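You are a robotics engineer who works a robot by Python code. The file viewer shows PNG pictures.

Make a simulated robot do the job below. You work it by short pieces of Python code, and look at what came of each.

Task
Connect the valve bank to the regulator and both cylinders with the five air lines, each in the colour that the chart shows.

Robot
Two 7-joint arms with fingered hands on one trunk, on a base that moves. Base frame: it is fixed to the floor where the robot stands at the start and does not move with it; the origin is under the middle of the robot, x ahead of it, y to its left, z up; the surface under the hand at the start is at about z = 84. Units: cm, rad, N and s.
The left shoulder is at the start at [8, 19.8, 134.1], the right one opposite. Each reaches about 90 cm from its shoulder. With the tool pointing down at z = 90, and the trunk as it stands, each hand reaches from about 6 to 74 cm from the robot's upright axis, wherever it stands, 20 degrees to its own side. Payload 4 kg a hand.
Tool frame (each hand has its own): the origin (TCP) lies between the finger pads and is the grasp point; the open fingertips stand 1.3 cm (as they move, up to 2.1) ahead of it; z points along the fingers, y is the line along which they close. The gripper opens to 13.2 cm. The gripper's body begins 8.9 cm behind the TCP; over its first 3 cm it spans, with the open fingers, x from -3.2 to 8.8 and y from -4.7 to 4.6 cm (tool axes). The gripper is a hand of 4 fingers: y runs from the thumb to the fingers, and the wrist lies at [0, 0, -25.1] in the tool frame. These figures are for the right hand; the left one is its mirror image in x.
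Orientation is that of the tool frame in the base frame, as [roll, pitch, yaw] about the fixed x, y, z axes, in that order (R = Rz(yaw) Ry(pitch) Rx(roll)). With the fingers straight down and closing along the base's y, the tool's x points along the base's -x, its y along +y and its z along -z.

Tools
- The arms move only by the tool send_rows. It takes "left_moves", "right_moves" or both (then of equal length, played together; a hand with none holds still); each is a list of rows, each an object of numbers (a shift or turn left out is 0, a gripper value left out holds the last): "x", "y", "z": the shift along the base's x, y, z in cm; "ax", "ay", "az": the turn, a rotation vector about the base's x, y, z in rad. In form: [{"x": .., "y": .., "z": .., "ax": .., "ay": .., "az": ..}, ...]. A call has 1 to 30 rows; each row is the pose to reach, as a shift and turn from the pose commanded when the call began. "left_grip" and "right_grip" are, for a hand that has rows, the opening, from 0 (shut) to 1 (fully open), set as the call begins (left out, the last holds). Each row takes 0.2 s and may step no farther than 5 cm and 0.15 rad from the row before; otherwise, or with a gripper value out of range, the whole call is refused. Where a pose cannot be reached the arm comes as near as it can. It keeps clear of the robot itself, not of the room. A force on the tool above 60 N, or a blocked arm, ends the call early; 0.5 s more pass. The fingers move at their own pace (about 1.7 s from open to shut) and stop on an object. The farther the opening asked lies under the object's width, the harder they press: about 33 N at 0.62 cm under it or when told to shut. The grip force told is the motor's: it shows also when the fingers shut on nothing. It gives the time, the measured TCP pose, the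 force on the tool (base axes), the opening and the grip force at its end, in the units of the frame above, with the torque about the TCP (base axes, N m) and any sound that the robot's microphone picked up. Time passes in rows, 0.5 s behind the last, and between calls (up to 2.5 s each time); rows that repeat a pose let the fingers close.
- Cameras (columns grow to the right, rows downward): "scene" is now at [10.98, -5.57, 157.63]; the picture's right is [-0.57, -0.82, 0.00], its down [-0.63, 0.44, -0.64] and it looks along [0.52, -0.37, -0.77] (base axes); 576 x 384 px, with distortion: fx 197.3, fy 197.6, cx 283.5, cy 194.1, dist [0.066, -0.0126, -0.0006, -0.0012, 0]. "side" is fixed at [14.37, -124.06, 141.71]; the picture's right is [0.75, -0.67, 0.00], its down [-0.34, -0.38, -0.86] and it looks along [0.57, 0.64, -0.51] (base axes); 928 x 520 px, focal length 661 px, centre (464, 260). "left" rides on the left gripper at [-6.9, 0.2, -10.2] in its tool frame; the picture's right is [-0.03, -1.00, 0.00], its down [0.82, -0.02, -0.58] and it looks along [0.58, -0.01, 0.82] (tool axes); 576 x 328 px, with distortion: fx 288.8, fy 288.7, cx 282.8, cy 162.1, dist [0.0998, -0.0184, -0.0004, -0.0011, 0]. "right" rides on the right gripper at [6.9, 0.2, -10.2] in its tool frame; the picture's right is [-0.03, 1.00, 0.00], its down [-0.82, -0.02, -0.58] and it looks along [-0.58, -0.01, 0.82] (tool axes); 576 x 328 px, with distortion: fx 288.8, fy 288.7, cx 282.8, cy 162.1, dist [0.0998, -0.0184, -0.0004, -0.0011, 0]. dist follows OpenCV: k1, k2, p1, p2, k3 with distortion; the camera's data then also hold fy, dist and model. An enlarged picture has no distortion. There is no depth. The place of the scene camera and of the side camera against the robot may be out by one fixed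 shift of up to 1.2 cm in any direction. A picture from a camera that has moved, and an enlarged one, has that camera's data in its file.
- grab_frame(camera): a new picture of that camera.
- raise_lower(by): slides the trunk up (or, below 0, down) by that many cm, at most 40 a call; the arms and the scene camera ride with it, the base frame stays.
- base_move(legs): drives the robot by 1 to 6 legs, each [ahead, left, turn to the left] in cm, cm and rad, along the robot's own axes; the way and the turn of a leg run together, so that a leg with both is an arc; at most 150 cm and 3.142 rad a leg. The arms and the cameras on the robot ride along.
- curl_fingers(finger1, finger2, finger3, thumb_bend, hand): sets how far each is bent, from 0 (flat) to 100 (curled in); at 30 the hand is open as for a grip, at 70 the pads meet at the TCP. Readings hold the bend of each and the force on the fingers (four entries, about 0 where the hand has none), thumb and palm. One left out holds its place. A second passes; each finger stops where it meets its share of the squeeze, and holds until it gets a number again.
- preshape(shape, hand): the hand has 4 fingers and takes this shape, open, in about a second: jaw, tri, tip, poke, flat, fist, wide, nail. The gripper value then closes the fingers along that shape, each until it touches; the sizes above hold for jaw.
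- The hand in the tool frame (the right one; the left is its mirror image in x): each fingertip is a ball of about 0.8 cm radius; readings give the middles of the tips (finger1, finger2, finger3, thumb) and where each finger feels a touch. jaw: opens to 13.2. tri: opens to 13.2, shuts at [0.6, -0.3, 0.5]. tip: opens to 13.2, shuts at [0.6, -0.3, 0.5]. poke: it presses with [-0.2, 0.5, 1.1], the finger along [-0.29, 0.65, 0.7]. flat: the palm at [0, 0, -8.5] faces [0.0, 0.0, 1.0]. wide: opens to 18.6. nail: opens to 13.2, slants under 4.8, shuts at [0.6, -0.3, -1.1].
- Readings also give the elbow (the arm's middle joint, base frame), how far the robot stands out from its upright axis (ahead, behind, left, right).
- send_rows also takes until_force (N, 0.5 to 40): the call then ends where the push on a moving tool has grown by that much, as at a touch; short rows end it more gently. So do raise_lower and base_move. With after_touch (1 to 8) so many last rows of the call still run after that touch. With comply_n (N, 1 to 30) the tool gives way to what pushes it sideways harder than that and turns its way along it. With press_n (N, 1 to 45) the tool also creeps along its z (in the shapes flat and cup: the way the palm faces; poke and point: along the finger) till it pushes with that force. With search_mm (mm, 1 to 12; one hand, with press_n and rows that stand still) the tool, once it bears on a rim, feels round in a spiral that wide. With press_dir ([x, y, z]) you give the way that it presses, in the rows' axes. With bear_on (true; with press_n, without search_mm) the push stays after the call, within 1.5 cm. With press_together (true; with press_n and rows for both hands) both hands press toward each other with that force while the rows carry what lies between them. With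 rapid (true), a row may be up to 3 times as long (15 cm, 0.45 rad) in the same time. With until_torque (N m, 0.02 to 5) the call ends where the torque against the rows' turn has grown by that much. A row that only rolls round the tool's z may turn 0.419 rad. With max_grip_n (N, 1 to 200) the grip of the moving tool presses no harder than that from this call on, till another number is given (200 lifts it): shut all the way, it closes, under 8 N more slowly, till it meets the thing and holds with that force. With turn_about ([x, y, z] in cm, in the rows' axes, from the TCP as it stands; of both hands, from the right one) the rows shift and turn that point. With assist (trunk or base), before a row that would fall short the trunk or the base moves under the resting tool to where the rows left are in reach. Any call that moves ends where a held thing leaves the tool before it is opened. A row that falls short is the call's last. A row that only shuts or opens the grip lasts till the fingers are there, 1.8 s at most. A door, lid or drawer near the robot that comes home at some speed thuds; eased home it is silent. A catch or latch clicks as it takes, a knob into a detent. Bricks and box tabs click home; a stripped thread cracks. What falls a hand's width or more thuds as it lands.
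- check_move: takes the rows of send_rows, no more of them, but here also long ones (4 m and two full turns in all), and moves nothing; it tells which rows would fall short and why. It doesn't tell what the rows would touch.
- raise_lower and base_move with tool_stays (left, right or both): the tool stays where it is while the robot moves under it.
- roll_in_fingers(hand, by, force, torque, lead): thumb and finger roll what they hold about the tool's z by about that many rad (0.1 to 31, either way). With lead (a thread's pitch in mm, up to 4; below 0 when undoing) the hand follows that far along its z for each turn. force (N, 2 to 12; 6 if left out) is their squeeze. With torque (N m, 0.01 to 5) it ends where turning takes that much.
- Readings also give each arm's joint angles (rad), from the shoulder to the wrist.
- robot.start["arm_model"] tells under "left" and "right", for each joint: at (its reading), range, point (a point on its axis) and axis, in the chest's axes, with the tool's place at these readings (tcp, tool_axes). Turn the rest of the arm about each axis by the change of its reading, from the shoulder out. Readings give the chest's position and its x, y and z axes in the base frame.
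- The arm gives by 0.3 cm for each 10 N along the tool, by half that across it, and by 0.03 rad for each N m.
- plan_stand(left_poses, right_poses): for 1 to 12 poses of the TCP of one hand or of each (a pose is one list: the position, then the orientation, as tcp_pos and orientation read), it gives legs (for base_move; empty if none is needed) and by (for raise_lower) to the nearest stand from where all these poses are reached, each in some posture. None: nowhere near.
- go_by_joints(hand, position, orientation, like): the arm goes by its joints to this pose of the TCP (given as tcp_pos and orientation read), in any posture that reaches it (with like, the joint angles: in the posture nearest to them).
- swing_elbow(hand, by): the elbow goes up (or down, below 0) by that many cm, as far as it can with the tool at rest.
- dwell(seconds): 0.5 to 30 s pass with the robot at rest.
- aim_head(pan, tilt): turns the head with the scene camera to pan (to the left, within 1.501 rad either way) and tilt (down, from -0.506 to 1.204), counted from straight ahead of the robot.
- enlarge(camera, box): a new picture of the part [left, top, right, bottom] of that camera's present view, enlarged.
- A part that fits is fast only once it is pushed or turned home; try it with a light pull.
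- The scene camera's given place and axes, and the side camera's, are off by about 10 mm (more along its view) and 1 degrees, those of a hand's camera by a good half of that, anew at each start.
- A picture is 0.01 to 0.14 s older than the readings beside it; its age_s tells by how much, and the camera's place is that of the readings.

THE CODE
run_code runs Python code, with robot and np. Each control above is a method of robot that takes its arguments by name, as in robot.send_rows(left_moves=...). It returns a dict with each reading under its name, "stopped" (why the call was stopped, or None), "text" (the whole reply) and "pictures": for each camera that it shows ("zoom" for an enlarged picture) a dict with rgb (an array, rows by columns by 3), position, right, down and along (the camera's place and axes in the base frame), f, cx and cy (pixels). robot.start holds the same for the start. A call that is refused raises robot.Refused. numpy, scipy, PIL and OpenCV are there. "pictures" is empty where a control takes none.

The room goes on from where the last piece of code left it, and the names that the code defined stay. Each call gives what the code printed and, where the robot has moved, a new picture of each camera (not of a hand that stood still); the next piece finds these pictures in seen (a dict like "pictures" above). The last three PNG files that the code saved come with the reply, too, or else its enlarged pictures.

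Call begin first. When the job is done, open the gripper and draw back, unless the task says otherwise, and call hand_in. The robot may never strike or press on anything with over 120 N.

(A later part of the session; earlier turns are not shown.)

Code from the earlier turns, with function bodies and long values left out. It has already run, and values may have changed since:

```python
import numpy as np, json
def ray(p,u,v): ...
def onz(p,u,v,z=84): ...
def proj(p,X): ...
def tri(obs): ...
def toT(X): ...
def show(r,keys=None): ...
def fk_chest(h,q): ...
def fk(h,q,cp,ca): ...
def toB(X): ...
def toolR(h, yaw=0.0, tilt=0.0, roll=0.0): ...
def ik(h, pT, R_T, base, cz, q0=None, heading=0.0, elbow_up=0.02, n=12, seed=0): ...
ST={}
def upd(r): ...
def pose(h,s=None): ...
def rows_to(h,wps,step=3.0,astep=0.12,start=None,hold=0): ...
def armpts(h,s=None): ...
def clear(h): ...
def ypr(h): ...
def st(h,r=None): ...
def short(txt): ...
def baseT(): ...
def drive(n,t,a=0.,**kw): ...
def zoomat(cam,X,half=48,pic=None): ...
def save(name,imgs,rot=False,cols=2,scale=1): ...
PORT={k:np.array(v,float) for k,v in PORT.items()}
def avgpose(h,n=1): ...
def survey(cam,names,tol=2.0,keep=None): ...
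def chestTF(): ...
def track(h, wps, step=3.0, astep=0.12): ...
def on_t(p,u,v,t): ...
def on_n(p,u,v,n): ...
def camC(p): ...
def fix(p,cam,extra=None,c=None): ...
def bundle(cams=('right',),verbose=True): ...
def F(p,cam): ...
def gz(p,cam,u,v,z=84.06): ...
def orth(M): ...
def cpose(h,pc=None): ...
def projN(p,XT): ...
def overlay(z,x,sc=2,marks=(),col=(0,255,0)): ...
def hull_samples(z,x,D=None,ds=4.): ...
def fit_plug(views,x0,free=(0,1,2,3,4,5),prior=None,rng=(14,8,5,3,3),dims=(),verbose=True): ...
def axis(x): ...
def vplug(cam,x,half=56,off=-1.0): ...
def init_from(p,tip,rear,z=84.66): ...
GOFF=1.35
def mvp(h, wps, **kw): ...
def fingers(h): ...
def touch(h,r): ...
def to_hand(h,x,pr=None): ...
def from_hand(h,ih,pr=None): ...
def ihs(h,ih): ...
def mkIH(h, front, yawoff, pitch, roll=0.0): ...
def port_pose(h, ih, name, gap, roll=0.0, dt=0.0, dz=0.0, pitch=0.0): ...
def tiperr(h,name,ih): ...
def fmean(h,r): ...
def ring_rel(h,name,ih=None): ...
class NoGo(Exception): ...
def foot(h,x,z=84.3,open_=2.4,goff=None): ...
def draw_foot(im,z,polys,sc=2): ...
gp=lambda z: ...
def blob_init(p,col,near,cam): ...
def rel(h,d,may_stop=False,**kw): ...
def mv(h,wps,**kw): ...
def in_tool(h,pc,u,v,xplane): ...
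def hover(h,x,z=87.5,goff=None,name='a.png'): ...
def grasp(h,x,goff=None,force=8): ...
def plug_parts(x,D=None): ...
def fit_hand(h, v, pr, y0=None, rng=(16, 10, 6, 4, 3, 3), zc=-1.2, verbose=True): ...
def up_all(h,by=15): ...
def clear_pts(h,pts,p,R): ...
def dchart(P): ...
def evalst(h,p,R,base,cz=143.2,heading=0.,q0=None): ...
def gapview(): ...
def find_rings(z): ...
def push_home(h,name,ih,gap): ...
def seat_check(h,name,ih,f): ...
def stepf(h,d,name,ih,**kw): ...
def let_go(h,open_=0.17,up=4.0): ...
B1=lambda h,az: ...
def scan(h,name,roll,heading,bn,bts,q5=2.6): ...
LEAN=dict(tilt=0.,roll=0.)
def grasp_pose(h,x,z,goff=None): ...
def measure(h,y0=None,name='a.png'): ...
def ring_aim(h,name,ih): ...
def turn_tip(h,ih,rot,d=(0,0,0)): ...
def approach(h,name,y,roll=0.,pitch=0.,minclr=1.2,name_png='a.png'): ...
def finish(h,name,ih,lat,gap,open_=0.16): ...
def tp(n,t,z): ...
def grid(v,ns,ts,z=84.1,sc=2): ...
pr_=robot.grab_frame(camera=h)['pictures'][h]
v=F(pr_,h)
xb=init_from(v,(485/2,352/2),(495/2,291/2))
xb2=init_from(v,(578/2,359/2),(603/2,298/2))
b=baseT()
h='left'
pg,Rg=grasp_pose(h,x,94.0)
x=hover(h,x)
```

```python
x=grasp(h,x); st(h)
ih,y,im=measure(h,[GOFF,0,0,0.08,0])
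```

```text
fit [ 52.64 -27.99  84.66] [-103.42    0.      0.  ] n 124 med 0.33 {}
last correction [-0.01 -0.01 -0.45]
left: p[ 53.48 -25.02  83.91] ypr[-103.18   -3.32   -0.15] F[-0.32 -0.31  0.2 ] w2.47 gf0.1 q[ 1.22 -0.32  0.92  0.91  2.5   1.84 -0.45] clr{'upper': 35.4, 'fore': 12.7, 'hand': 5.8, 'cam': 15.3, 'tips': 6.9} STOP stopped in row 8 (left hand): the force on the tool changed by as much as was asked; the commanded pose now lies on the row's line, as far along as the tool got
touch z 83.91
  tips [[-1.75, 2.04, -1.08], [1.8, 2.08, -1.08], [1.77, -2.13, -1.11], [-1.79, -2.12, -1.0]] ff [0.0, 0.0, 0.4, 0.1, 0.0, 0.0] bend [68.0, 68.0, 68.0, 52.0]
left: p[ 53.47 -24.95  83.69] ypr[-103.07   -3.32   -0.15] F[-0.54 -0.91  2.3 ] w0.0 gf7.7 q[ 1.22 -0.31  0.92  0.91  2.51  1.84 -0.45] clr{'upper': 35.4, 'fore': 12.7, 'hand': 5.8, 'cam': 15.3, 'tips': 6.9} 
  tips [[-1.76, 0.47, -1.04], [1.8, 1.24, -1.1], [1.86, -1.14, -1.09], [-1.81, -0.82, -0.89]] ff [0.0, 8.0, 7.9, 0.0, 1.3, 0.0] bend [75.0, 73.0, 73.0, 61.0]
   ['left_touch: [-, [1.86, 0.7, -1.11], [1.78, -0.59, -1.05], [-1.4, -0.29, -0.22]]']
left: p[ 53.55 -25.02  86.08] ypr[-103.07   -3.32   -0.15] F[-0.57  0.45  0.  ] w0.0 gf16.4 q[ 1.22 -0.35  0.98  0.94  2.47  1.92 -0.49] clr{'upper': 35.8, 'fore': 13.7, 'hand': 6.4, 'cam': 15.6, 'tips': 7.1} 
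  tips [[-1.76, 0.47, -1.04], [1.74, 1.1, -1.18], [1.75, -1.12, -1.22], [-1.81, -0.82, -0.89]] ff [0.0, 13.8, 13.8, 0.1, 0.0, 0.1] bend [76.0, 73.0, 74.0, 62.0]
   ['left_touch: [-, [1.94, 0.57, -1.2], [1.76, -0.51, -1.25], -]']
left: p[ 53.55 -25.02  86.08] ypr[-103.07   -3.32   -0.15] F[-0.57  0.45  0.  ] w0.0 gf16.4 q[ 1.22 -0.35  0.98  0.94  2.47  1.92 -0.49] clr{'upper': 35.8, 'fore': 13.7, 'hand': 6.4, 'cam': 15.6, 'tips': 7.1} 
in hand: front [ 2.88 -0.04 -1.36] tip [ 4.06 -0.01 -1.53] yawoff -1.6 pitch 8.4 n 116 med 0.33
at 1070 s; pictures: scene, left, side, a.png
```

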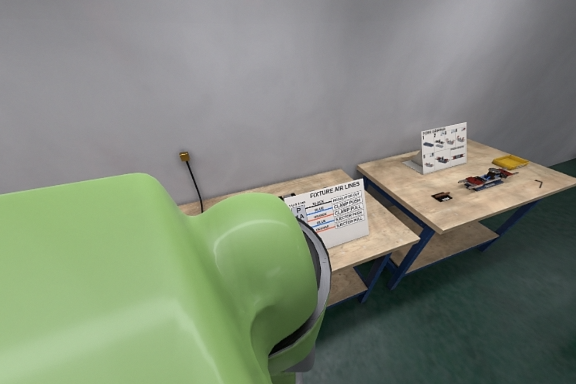

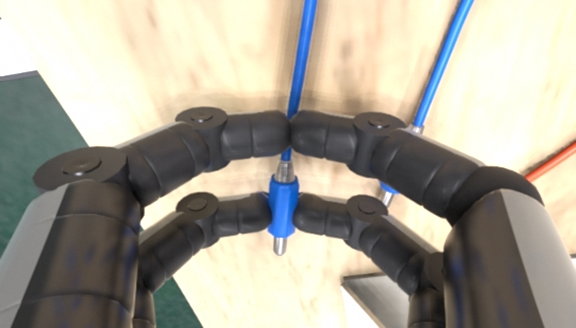

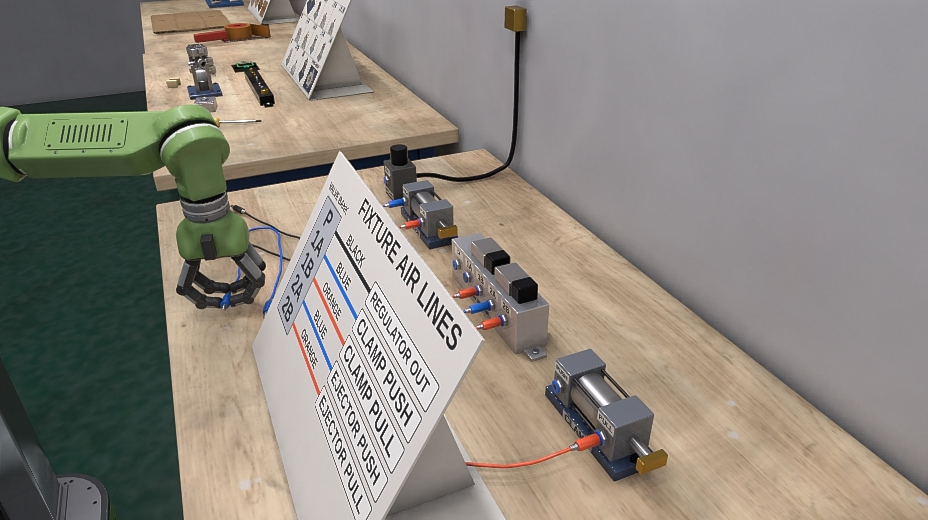

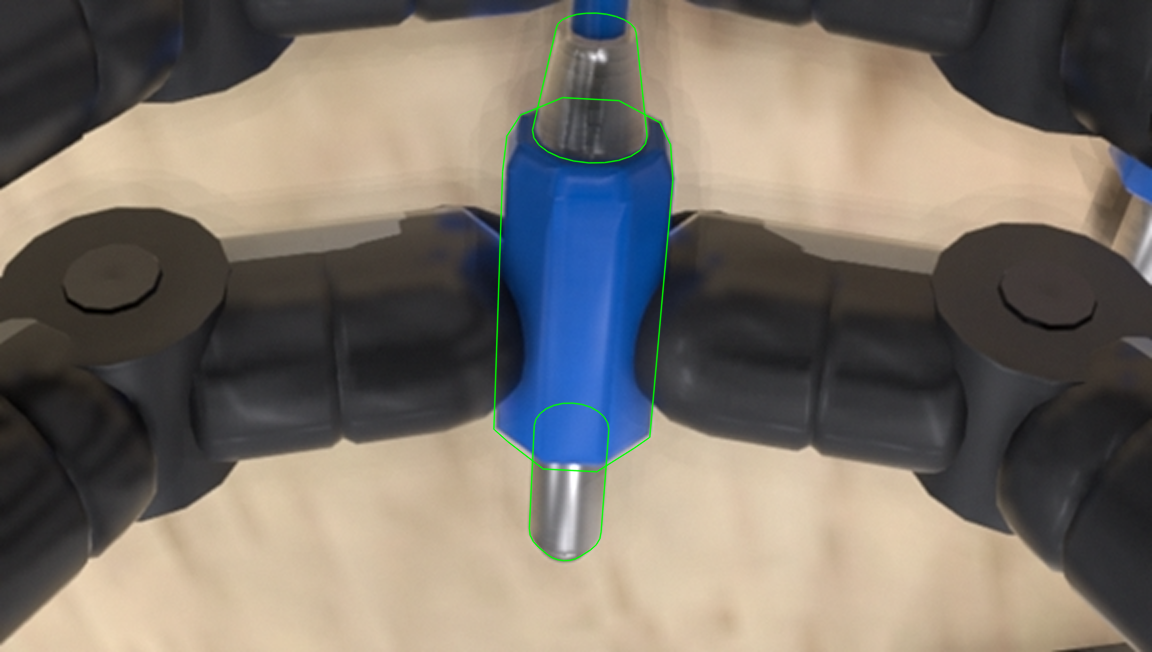

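```python
mv(h,[([55,-23,95],None),([60,-19,106],toolR(h,np.radians(-70),0.05))],step=2,until_force=5)
drive(-12,-12,-np.pi/2,tool_stays=h)
mv(h,[([62,-21,120],toolR(h,np.radians(-35),0.3)),([63,-23,134],toolR(h,np.radians(-10),0.5))],step=2,until_force=5)
mv(h,[([64,-24,143],toolR(h,np.radians(-8),0.62)),([64,-24,150],toolR(h,np.radians(-8),0.7))],step=1.2,until_force=5)
upd(robot.dwell(seconds=3)); print(ST['chest position'])
```

```text
left: p[ 59.94 -19.01 105.97] ypr[-70.29   2.81   0.21] F[ 0.63 -0.64  0.8 ] w0.0 gf15.5 q[ 1.47 -0.27  1.41  0.85  2.15  2.57 -0.57] clr{'upper': 35.1, 'fore': 25.3, 'hand': 14.4, 'cam': 25.1, 'tips': 14.2} 
base [-12.17 -11.84  -1.57] None
left: p[ 62.91 -23.04 134.31] ypr[-10.13  28.48   0.09] F[0.1  0.35 0.2 ] w0.0 gf15.9 q[1.56 0.37 1.4  0.72 2.12 2.64 0.37] clr{'upper': 39.6, 'fore': 41.5, 'hand': 30.5, 'cam': 35.4, 'tips': 25.0} 
left: p[ 64.06 -24.04 149.99] ypr[-7.78 40.16 -0.26] F[ 0.   0.  -0.5] w0.0 gf16.4 q[1.54 0.76 1.4  0.53 2.12 2.63 0.43] clr{'upper': 44.5, 'fore': 48.6, 'hand': 43.7, 'cam': 46.0, 'tips': 38.7} 
[-15.05, -7.86, 143.29]
at 1106 s; pictures: scene, right, left, side
```

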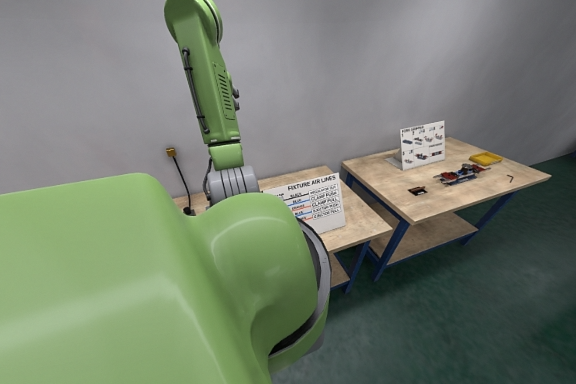

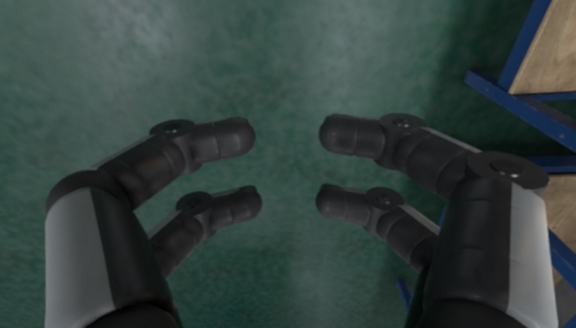

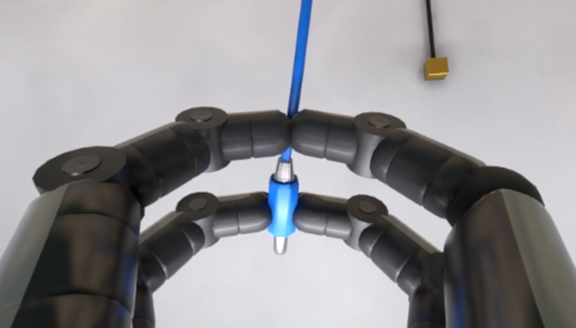

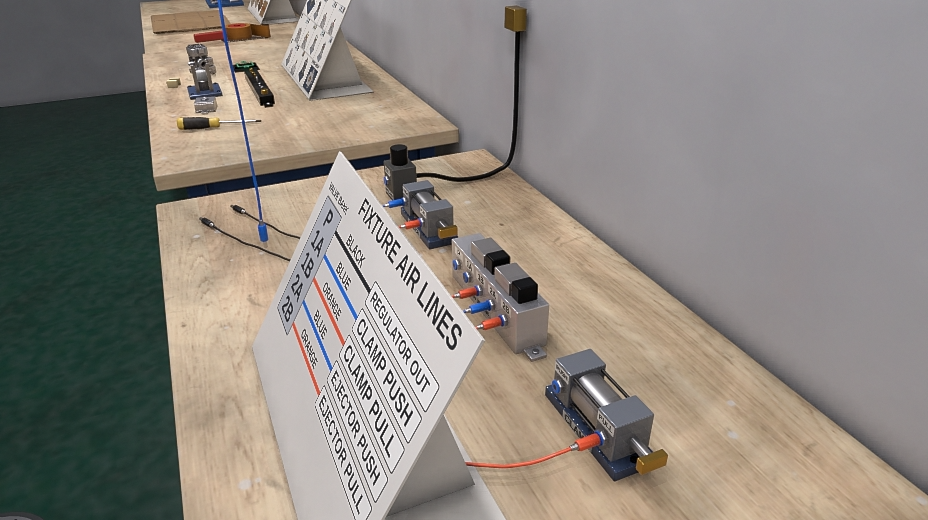

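```python
ps=robot.grab_frame(camera='side')['pictures']['side']; v=F(ps,'side'); o,d=ray(v,264.2,246); o=toT(o);d=toT(d)
p=pose(h)[0]; tipw=o+d*(p[1]+0.5-o[1])/d[1]; off=tipw-p; print(tipw,off)
z=zoomat('side',tipw+[0,0,3],60); save('a.png',[z])
drive(5.5,-15,-np.pi/2,until_force=8); st(h)
Rh=toolR(h,np.radians(-8),0.7); tgt=np.array([79.6,-23.3,86.3])-off
mv(h,[([tgt[0],tgt[1],150],Rh),(tgt,Rh)],step=0.6,until_force=5)
upd(robot.dwell(seconds=4))
```

```text
[ 59.77 -23.55  92.97] [ -4.3    0.5  -57.02]
base [  5.55 -15.03  -1.57] None
left: p[ 81.72 -26.74 149.91] ypr[-7.5  40.16 -0.21] F[-0.82  0.89 -0.4 ] w0.0 gf15.4 q[1.54 0.76 1.4  0.53 2.12 2.63 0.43] clr{'upper': 32.7, 'fore': 39.7, 'hand': 42.0, 'cam': 41.6, 'tips': 39.0} 
left: p[ 83.84 -23.8  143.63] ypr[-7.9  40.05 -0.15] F[-0.19  0.25  0.1 ] w0.0 gf16.5 q[1.61 0.6  1.28 0.75 2.27 2.52 0.48] clr{'upper': 28.8, 'fore': 34.9, 'hand': 37.1, 'cam': 36.5, 'tips': 34.7}
at 1123 s; pictures: scene, right, left, side, a.png
```

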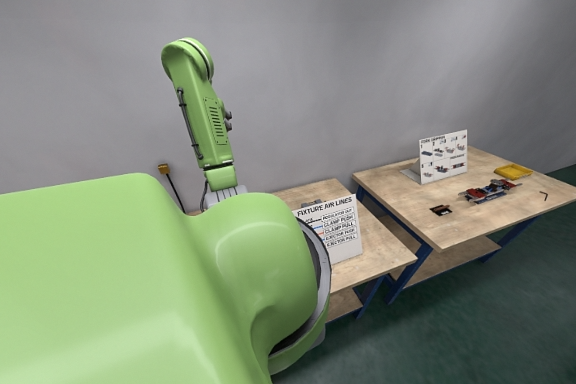

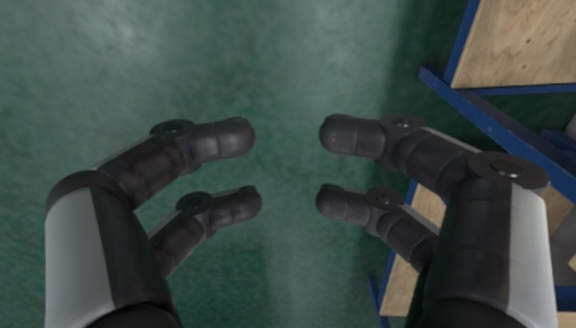

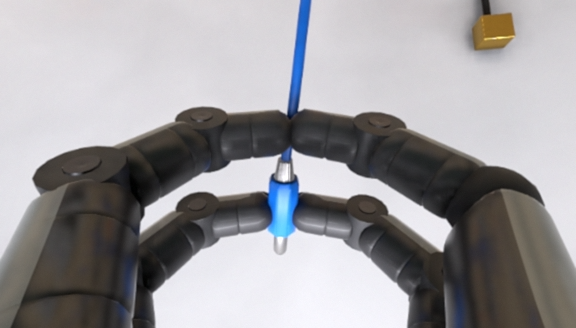

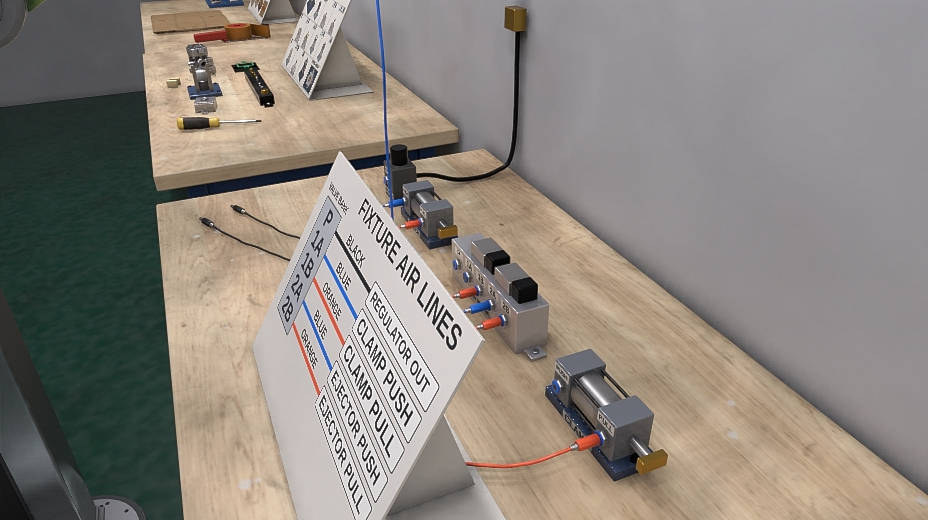

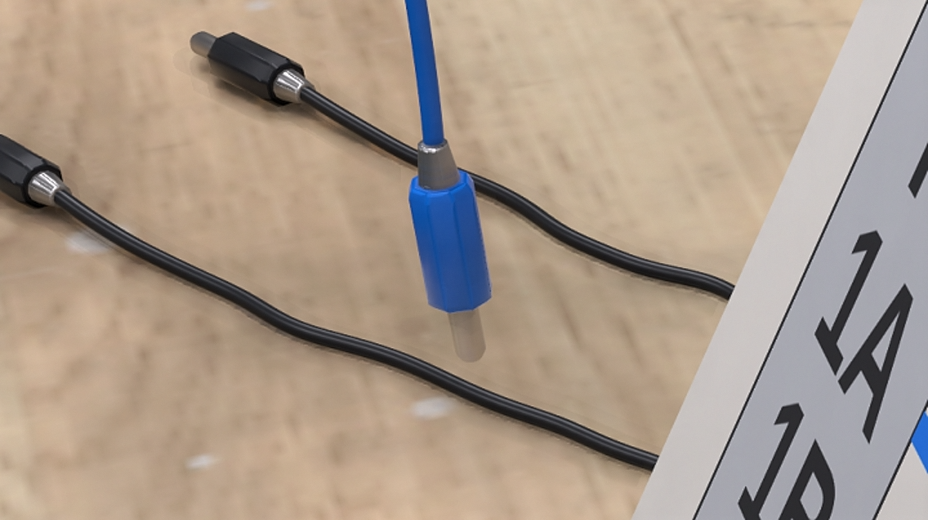

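```python
ps=robot.grab_frame(camera='side')['pictures']['side']; v=F(ps,'side'); o,d=ray(v,392,213); o=toT(o);d=toT(d); print(o+d*(-23.3-o[1])/d[1])
mv(h,[([83.5,-23.8,140.7],Rh),([83.5,-29.3,139.3],Rh),([83.4,-34,134.2],toolR(h,np.radians(-6),0.62))],step=0.8,until_force=5)
mv(h,[([83.5,-43,127],toolR(h,np.radians(-4),0.42)),([84,-52,116],toolR(h,0,0.15))],step=1.2,until_force=5)
ih,y,im=measure(h,y)
for bt in (-22,-24,-26,-28,-30):
    o_=[]
    for gap in (1.1,-1.7):
        pp,RR=port_pose(h,ih,'CPUSH',gap)
        e,q,c=evalst(h,pp,RR,(20.3,bt),cz=142.7,heading=-np.pi/2,q0=[1.2,0.7,0.6,0.4,2.5,1.8,1.3])
        o_.append((float(e),c['upper'],c['fore'],c['hand'],c['cam'],round(float(q[2]),2)))
    print(bt,o_)
```

```text
[ 79.82 -23.3   94.22]
left: p[ 83.41 -34.01 134.23] ypr[-6.06 35.81  0.21] F[ 0.16  0.47 -0.6 ] w0.0 gf15.8 q[1.36 0.41 1.19 0.91 2.15 2.42 0.71] clr{'upper': 22.7, 'fore': 26.8, 'hand': 26.6, 'cam': 25.8, 'tips': 24.2} 
left: p[ 84.05 -51.86 115.79] ypr[ 0.12  8.19 -0.26] F[-0.26 -0.82  0.4 ] w0.0 gf15.9 q[1.09 1.03 0.37 0.47 2.33 2.16 1.29] clr{'upper': 19.9, 'fore': 21.4, 'hand': 13.7, 'cam': 13.4, 'tips': 11.9} 
in hand: front [ 2.84 -0.05 -1.34] tip [ 4.03 -0.02 -1.51] yawoff -1.4 pitch 7.9 n 118 med 0.40
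-22 [(0.0, 7.3, 4.3, 8.9, 7.8, 0.33), (0.59, 6.5, 5.1, 10.9, 10.3, -0.21)]
-24 [(0.0, 6.8, 3.6, 8.9, 7.8, 0.52), (0.01, 8.4, 6.7, 10.9, 10.3, -0.21)]
-26 [(0.0, 6.6, 3.2, 8.9, 7.8, 0.65), (0.0, 6.8, 5.2, 10.9, 10.3, 0.32)]
-28 [(0.0, 6.5, 2.9, 8.9, 7.8, 0.75), (0.0, 6.2, 4.6, 10.9, 10.3, 0.49)]
-30 [(0.0, 6.6, 2.6, 8.9, 7.8, 0.84), (0.0, 5.9, 4.1, 10.9, 10.3, 0.61)]
at 1144 s; pictures: scene, left, side, a.png
```

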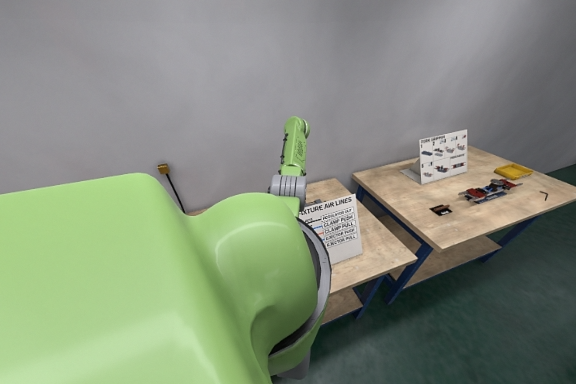

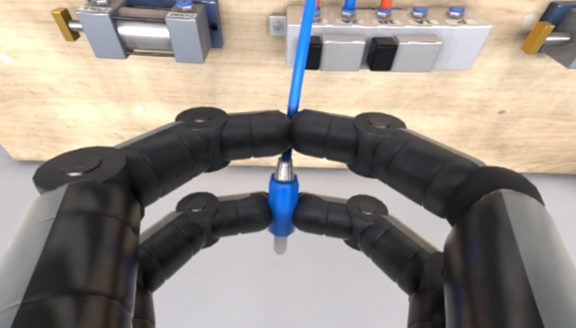

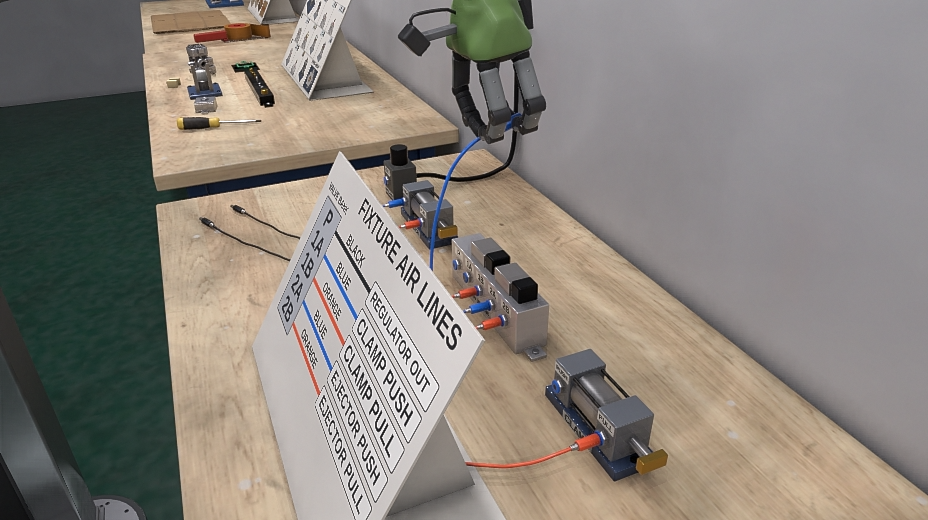

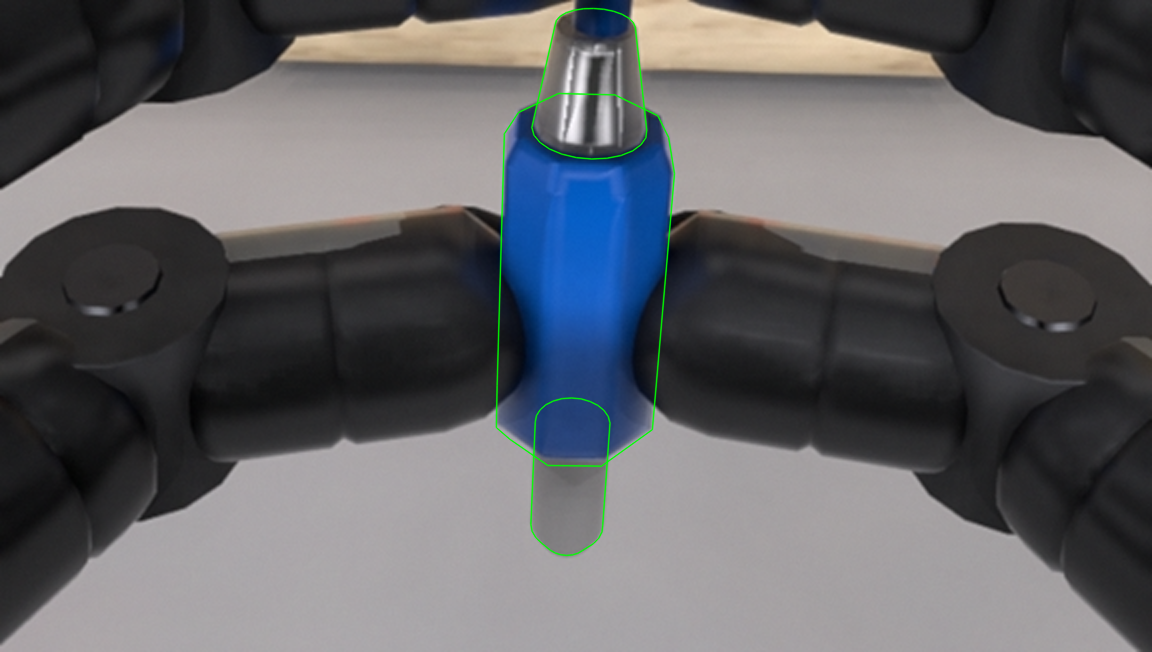

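```python
drive(20.3,-24.5,-np.pi/2,tool_stays=h)
pp,RR=port_pose(h,ih,'CPUSH',1.1)
mv(h,[([84.5,-58,107],toolR(h,0,-0.05)),(pp+[2.5,0,12],RR),(pp+[1.5,0,7],RR)],step=1.5,until_force=4)
up_all(h)
mv(h,[(pp+[0,0,4.5],RR)],step=1,until_force=3); up_all(h,6)
```

```text
base [ 20.43 -24.74  -1.57] None
left: p[ 82.64 -63.12  94.42] ypr[ 1.16 -7.91 -0.03] F[ 0.48  0.47 -0.2 ] w0.0 gf15.7 q[0.99 0.53 0.44 0.64 2.49 2.12 1.45] clr{'upper': 4.6, 'fore': 4.5, 'hand': 9.5, 'cam': 5.6, 'tips': 10.9} 
left: p[ 82.62 -63.11  94.38] ypr[ 1.16 -8.02  0.09] F[-0.23 -0.92 -0.8 ] w0.0 gf16.4 q[0.99 0.52 0.8  0.1  2.64 1.84 1.58] clr{'upper': 8.8, 'fore': 8.1, 'hand': 9.5, 'cam': 5.6, 'tips': 10.9} 
chest z 143.3
left: p[ 81.12 -63.1   91.61] ypr[ 1.16 -7.91 -0.03] F[ 0.7   0.12 -0.5 ] w0.0 gf15.6 q[0.97 0.43 0.78 0.22 2.63 1.87 1.59] clr{'upper': 6.6, 'fore': 4.7, 'hand': 8.3, 'cam': 5.7, 'tips': 7.8} 
left: p[ 81.22 -63.15  91.45] ypr[ 1.16 -7.91  0.09] F[-0.32 -0.31  0.  ] w0.0 gf15.5 q[0.97 0.46 0.78 0.13 2.67 1.78 1.62] clr{'upper': 7.6, 'fore': 5.4, 'hand': 8.4, 'cam': 5.8, 'tips': 7.7} 
chest z 143.12
at 1164 s; pictures: scene, right, left, side
```

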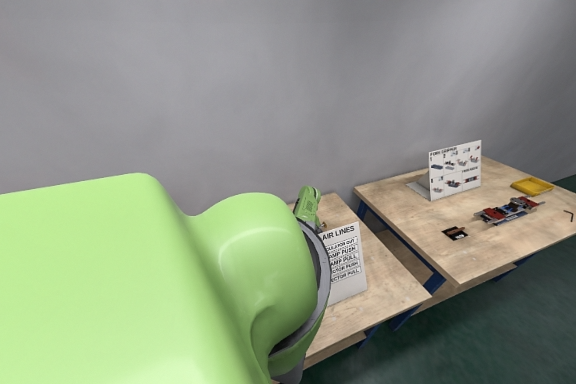

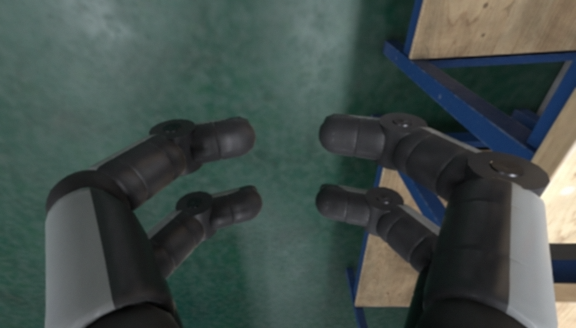

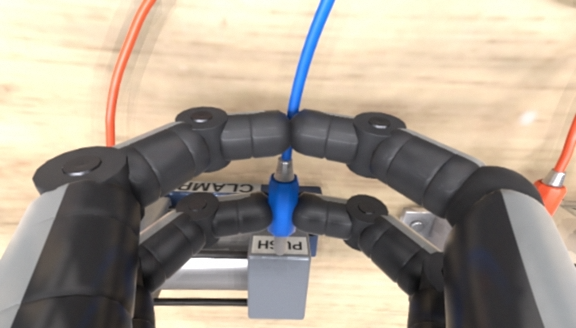

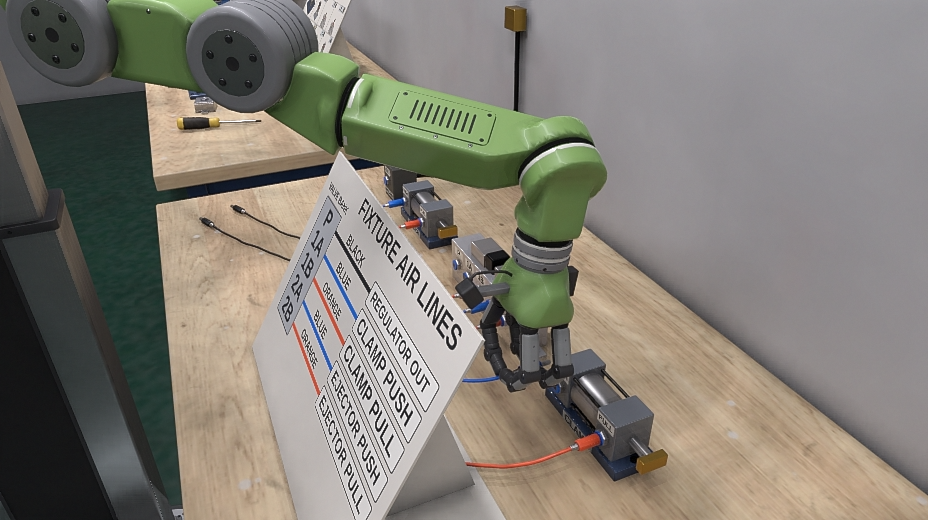

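```python
mv(h,[(pp+[0,0,1.6],RR)],step=0.8,until_force=3,quiet=True); up_all(h,4)
ih,y,lat,gap,ok=approach(h,'CPUSH',y); st(h); print(lat,gap,ok,ST['chest position'])
```

```text
left: p[ 80.93 -63.28  88.8 ] ypr[ 1.56 -7.96  0.03] F[-0.2  -0.69 -0.1 ] w0.0 gf15.8 q[0.96 0.51 0.68 0.11 2.71 1.69 1.67] clr{'upper': 6.8, 'fore': 3.8, 'hand': 8.5, 'cam': 6.9, 'tips': 5.6} 
chest z 142.95
in hand: front [ 2.84 -0.05 -1.36] tip [ 4.02 -0.02 -1.55] yawoff -1.4 pitch 8.9 n 119 med 0.50
left: p[ 81.03 -63.18  87.07] ypr[ 1.27 -8.54  0.32] F[-0.23 -0.6   0.5 ] w0.0 gf15.7 q[0.97 0.56 0.58 0.16 2.71 1.7  1.66] clr{'upper': 5.1, 'fore': 2.4, 'hand': 9.1, 'cam': 7.9, 'tips': 4.7} 
in hand: front [ 2.84 -0.05 -1.36] tip [ 4.03 -0.02 -1.54] yawoff -1.4 pitch 8.7 n 118 med 0.47
ring gap 1.16 lateral [0.   0.01 0.01] by pose only [-1.13  0.04  0.05] plug dir [-0.16  0.12]
ring gap 1.09 lateral [-0.   -0.02  0.02] by pose only [-1.07 -0.01  0.04] plug dir [-0.12  0.05]
left: p[ 81.07 -63.16  87.11] ypr[ 1.27 -8.54  0.32] F[0.35 0.85 0.3 ] w0.0 gf16.1 q[0.97 0.55 0.59 0.16 2.7  1.72 1.65] clr{'upper': 5.1, 'fore': 2.4, 'hand': 9.2, 'cam': 7.9, 'tips': 4.8} 
[-0.   -0.02  0.02] 1.0921180035082518 True [11.9, -29.96, 141.64]
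at 1172 s; pictures: scene, left, side, a.png
```

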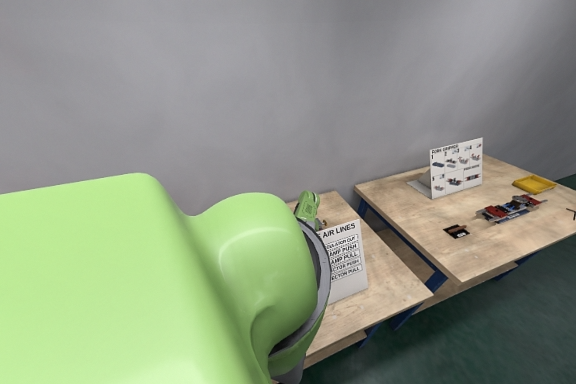

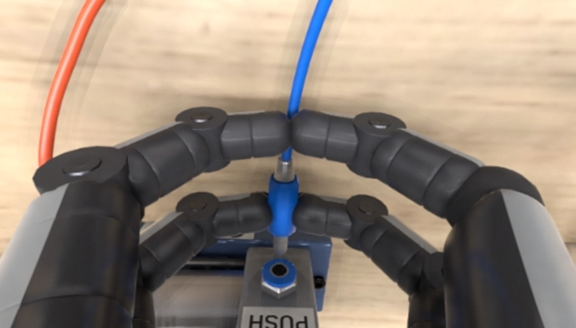

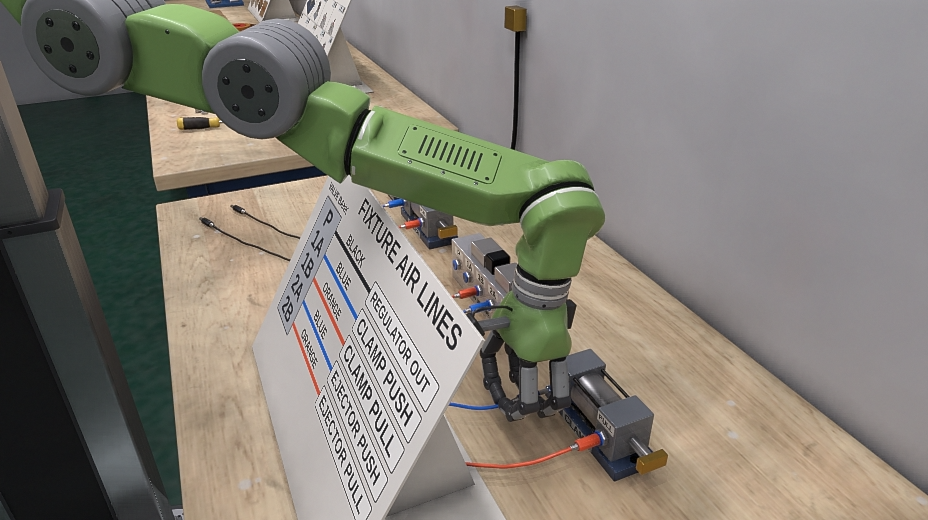

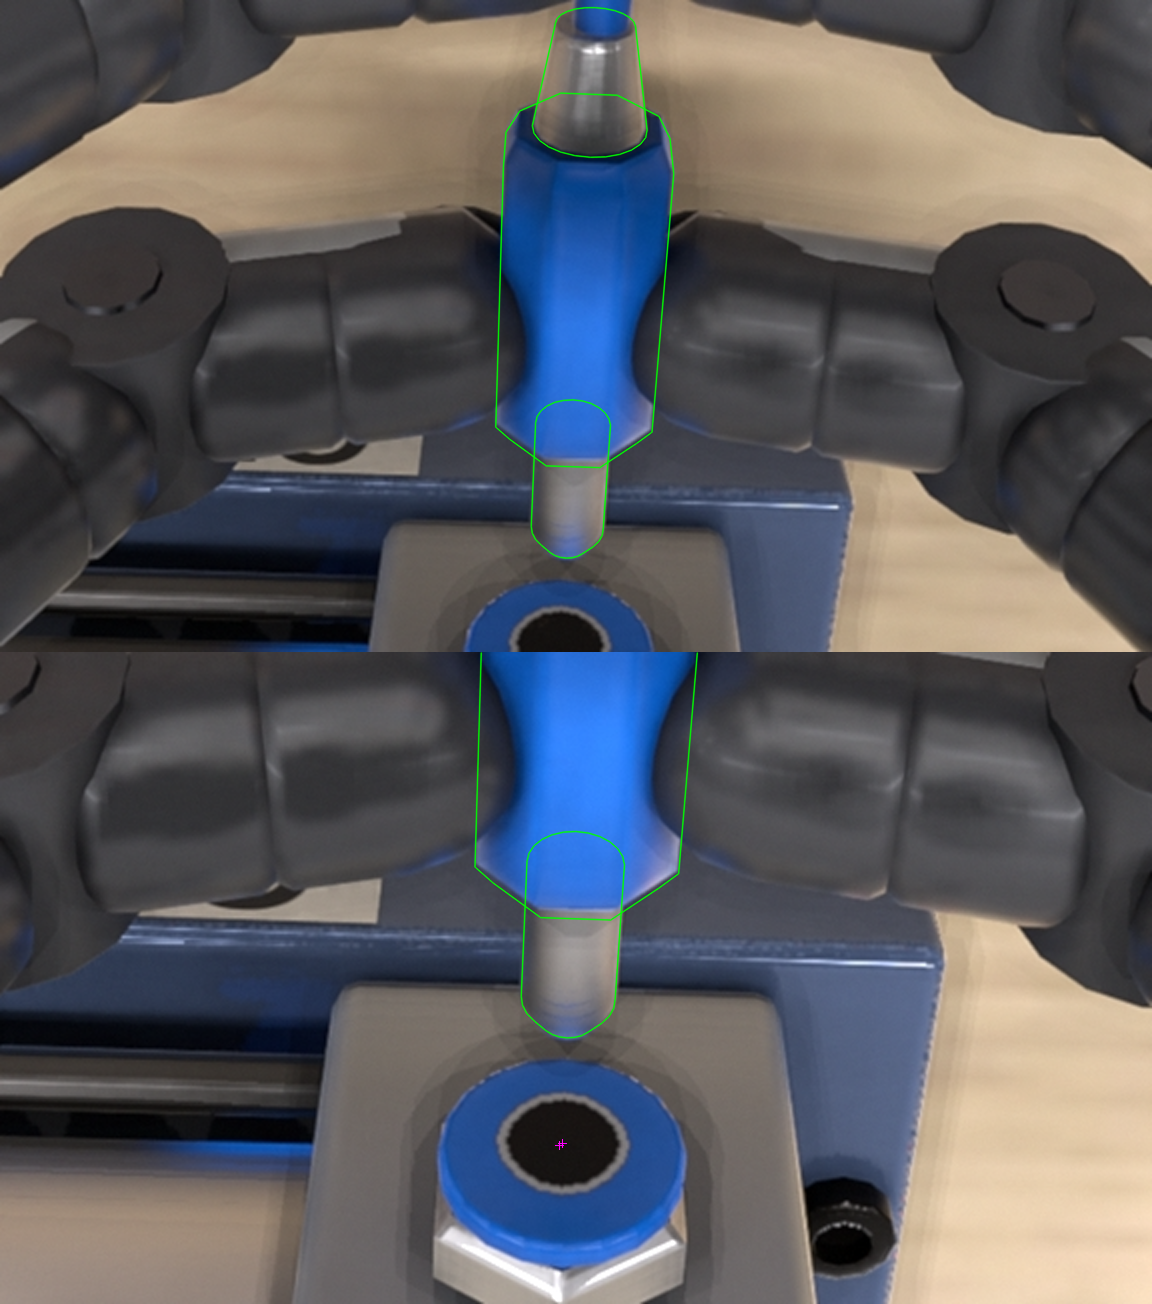

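```python
finish(h,'CPUSH',ih,lat,gap); st(h)
```

```text
left: p[ 82.55 -63.23  87.21] ypr[ 1.27 -8.54  0.32] F[-1.04  0.29  0.2 ] w0.0 gf25.5 q[0.98 0.62 0.5  0.2  2.69 1.74 1.63] clr{'upper': 4.0, 'fore': 2.4, 'hand': 10.1, 'cam': 9.1, 'tips': 6.2} STOP stopped in row 17 (left hand): the force on the tool changed by as much as was asked; the commanded pose now lies on the row's line, as far along as the tool got
[0 0 0] -> [ 0.26 -0.03  0.12] F [-0.28  0.58 -0.03] clr 2.5
[ 0.15  0.01 -0.  ] -> [ 0.43 -0.05 -0.05] F [-3.2   0.15  0.7 ] clr 2.7
[0.15 0.   0.02] -> [ 0.43 -0.08  0.04] F [-3.62  0.86  0.56] clr 2.8
[0.15 0.02 0.02] -> [ 0.58 -0.07  0.  ] F [-4.7   0.84  0.32] clr 2.9
[0.15 0.02 0.01] -> [0.63 0.02 0.03] F [-6.71 -0.15  1.08] clr 2.9
[ 0.15 -0.    0.03] -> [0.65 0.01 0.03] F [-7.84 -0.04  1.84] clr 2.9
[ 0.15 -0.    0.06] -> [0.81 0.06 0.16] F [-10.18  -0.09   0.45] clr 3.0
[ 0.15 -0.    0.01] -> [0.85 0.05 0.15] F [-11.46  -0.2    0.86] clr 3.1
[ 0.15 -0.01  0.03] -> [ 0.94 -0.13  0.05] F [-13.48   0.79   0.38] clr 3.2
  SOUND ['heard: snap']
[0.15 0.02 0.01] -> [ 1.14  0.01 -0.05] F [-9.6  -0.77  0.23] clr 3.5
SNAP True
[ 0.1 -0.   0. ] -> [1.19 0.01 0.1 ] F [-11.2   -0.28   0.43] clr 3.6
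[-0.2  -0.01  0.01] -> [1.17 0.02 0.11] F [-6.81 -0.72 -0.45] clr 3.4
[-0.2  -0.02 -0.01] -> [1.15 0.01 0.14] F [-3.84  0.3  -0.88] clr 3.3
[-0.1   0.01 -0.03] -> [1.29 0.02 0.05] F [-1.96 -0.27 -0.67] clr 3.2
[-0.1  -0.01 -0.02] -> [1.27 0.02 0.05] F [-0.19  0.72 -1.75] clr 3.3
[-0.1   0.02 -0.05] -> [1.26 0.03 0.04] F [ 2.32 -0.84 -0.22] clr 3.2
[-0.1  -0.02 -0.01] -> [1.26 0.02 0.04] F [ 2.92  0.05 -0.35] clr 3.1
[-0.1   0.   -0.01] -> [1.25 0.03 0.03] F [ 5.08 -0.62 -0.82] clr 3.0
[ 0.2 -0.   0. ] -> [1.25 0.02 0.03] F [ 3.92  0.27 -0.64] clr 3.0
HELD True
  tips [[-1.87, 1.87, -1.18], [1.91, 1.98, -1.1], [1.81, -1.93, -1.06], [-1.84, -1.76, -1.12]] ff [0.1, 0.1, 0.0, 0.0, 0.1, 0.1] bend [69.0, 69.0, 69.0, 54.0]
left: p[ 82.84 -63.09  91.15] ypr[ 0.87 -8.71  0.44] F[ 0.34 -0.41 -0.2 ] w2.15 gf0.0 q[0.99 0.56 0.67 0.19 2.62 1.88 1.56] clr{'upper': 5.4, 'fore': 4.7, 'hand': 10.4, 'cam': 7.5, 'tips': 8.6} 
left: p[ 82.84 -63.09  91.15] ypr[ 0.87 -8.71  0.44] F[ 0.34 -0.41 -0.2 ] w2.15 gf0.0 q[0.99 0.56 0.67 0.19 2.62 1.88 1.56] clr{'upper': 5.4, 'fore': 4.7, 'hand': 10.4, 'cam': 7.5, 'tips': 8.6}
at 1198 s; pictures: scene, left, side, a.png
```

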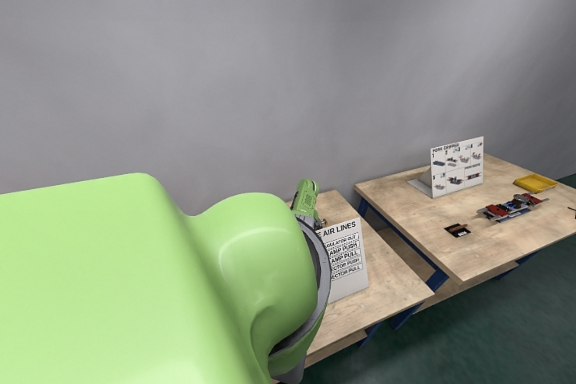

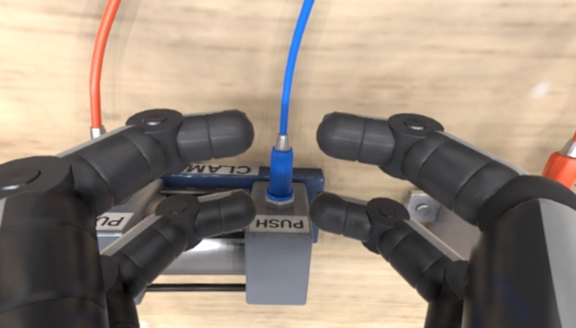

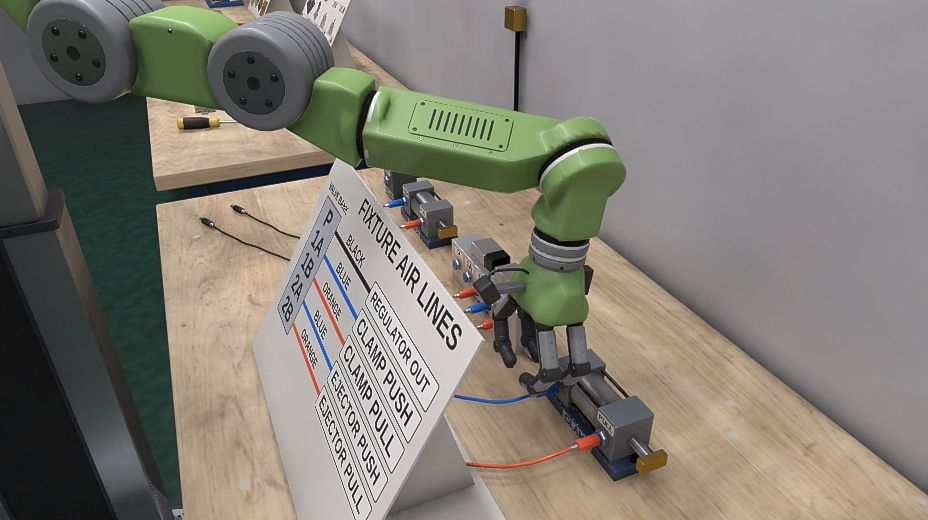

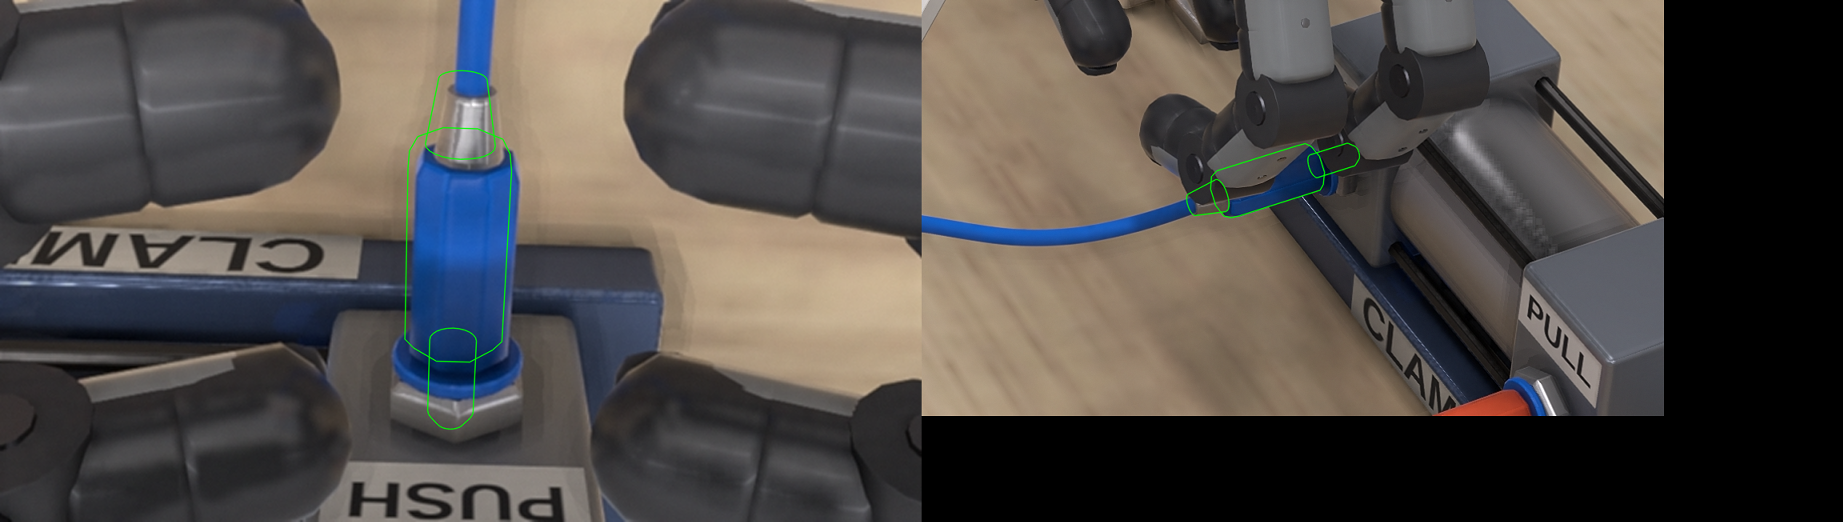

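```python
mv(h,[([84.5,-63,96],None),([87,-62,106],toolR(h,0))],step=1.5,until_force=5)
drive(19,12,-np.pi/2); st(h)
mv(h,[([80,-20,101],toolR(h,np.radians(-87)))],grip=0.8)
pl=robot.grab_frame(camera='left')['pictures']['left']; v=F(pl,'left')
save('a.png',[grid(v,range(60,100,5),range(-50,-5,5))])
```

```text
left: p[ 87.05 -62.   106.09] ypr[ 0.41 -0.06 -0.26] F[ 0.44 -0.7   0.4 ] w2.15 gf0.0 q[1.01 0.47 1.1  0.18 2.39 2.17 1.38] clr{'upper': 11.2, 'fore': 13.3, 'hand': 12.3, 'cam': 9.2, 'tips': 13.8} 
base [19.07 11.88 -1.58] None
left: p[ 85.87 -25.59 106.05] ypr[ 0.18 -0.06 -0.44] F[ 0.16  0.47 -0.1 ] w2.15 gf0.0 q[1.01 0.47 1.1  0.18 2.39 2.17 1.38] clr{'upper': 24.0, 'fore': 21.6, 'hand': 13.8, 'cam': 12.0, 'tips': 15.3} 
left: p[ 79.88 -20.13 101.01] ypr[-87.08  -0.11   0.03] F[0.57 0.19 0.6 ] w10.34 gf0.0 q[ 1.04 -0.01  1.57  0.1   2.46  2.03 -0.1 ] clr{'upper': 28.7, 'fore': 20.2, 'hand': 12.7, 'cam': 22.2, 'tips': 14.7}
at 1210 s; pictures: scene, right, left, side, a.png
```

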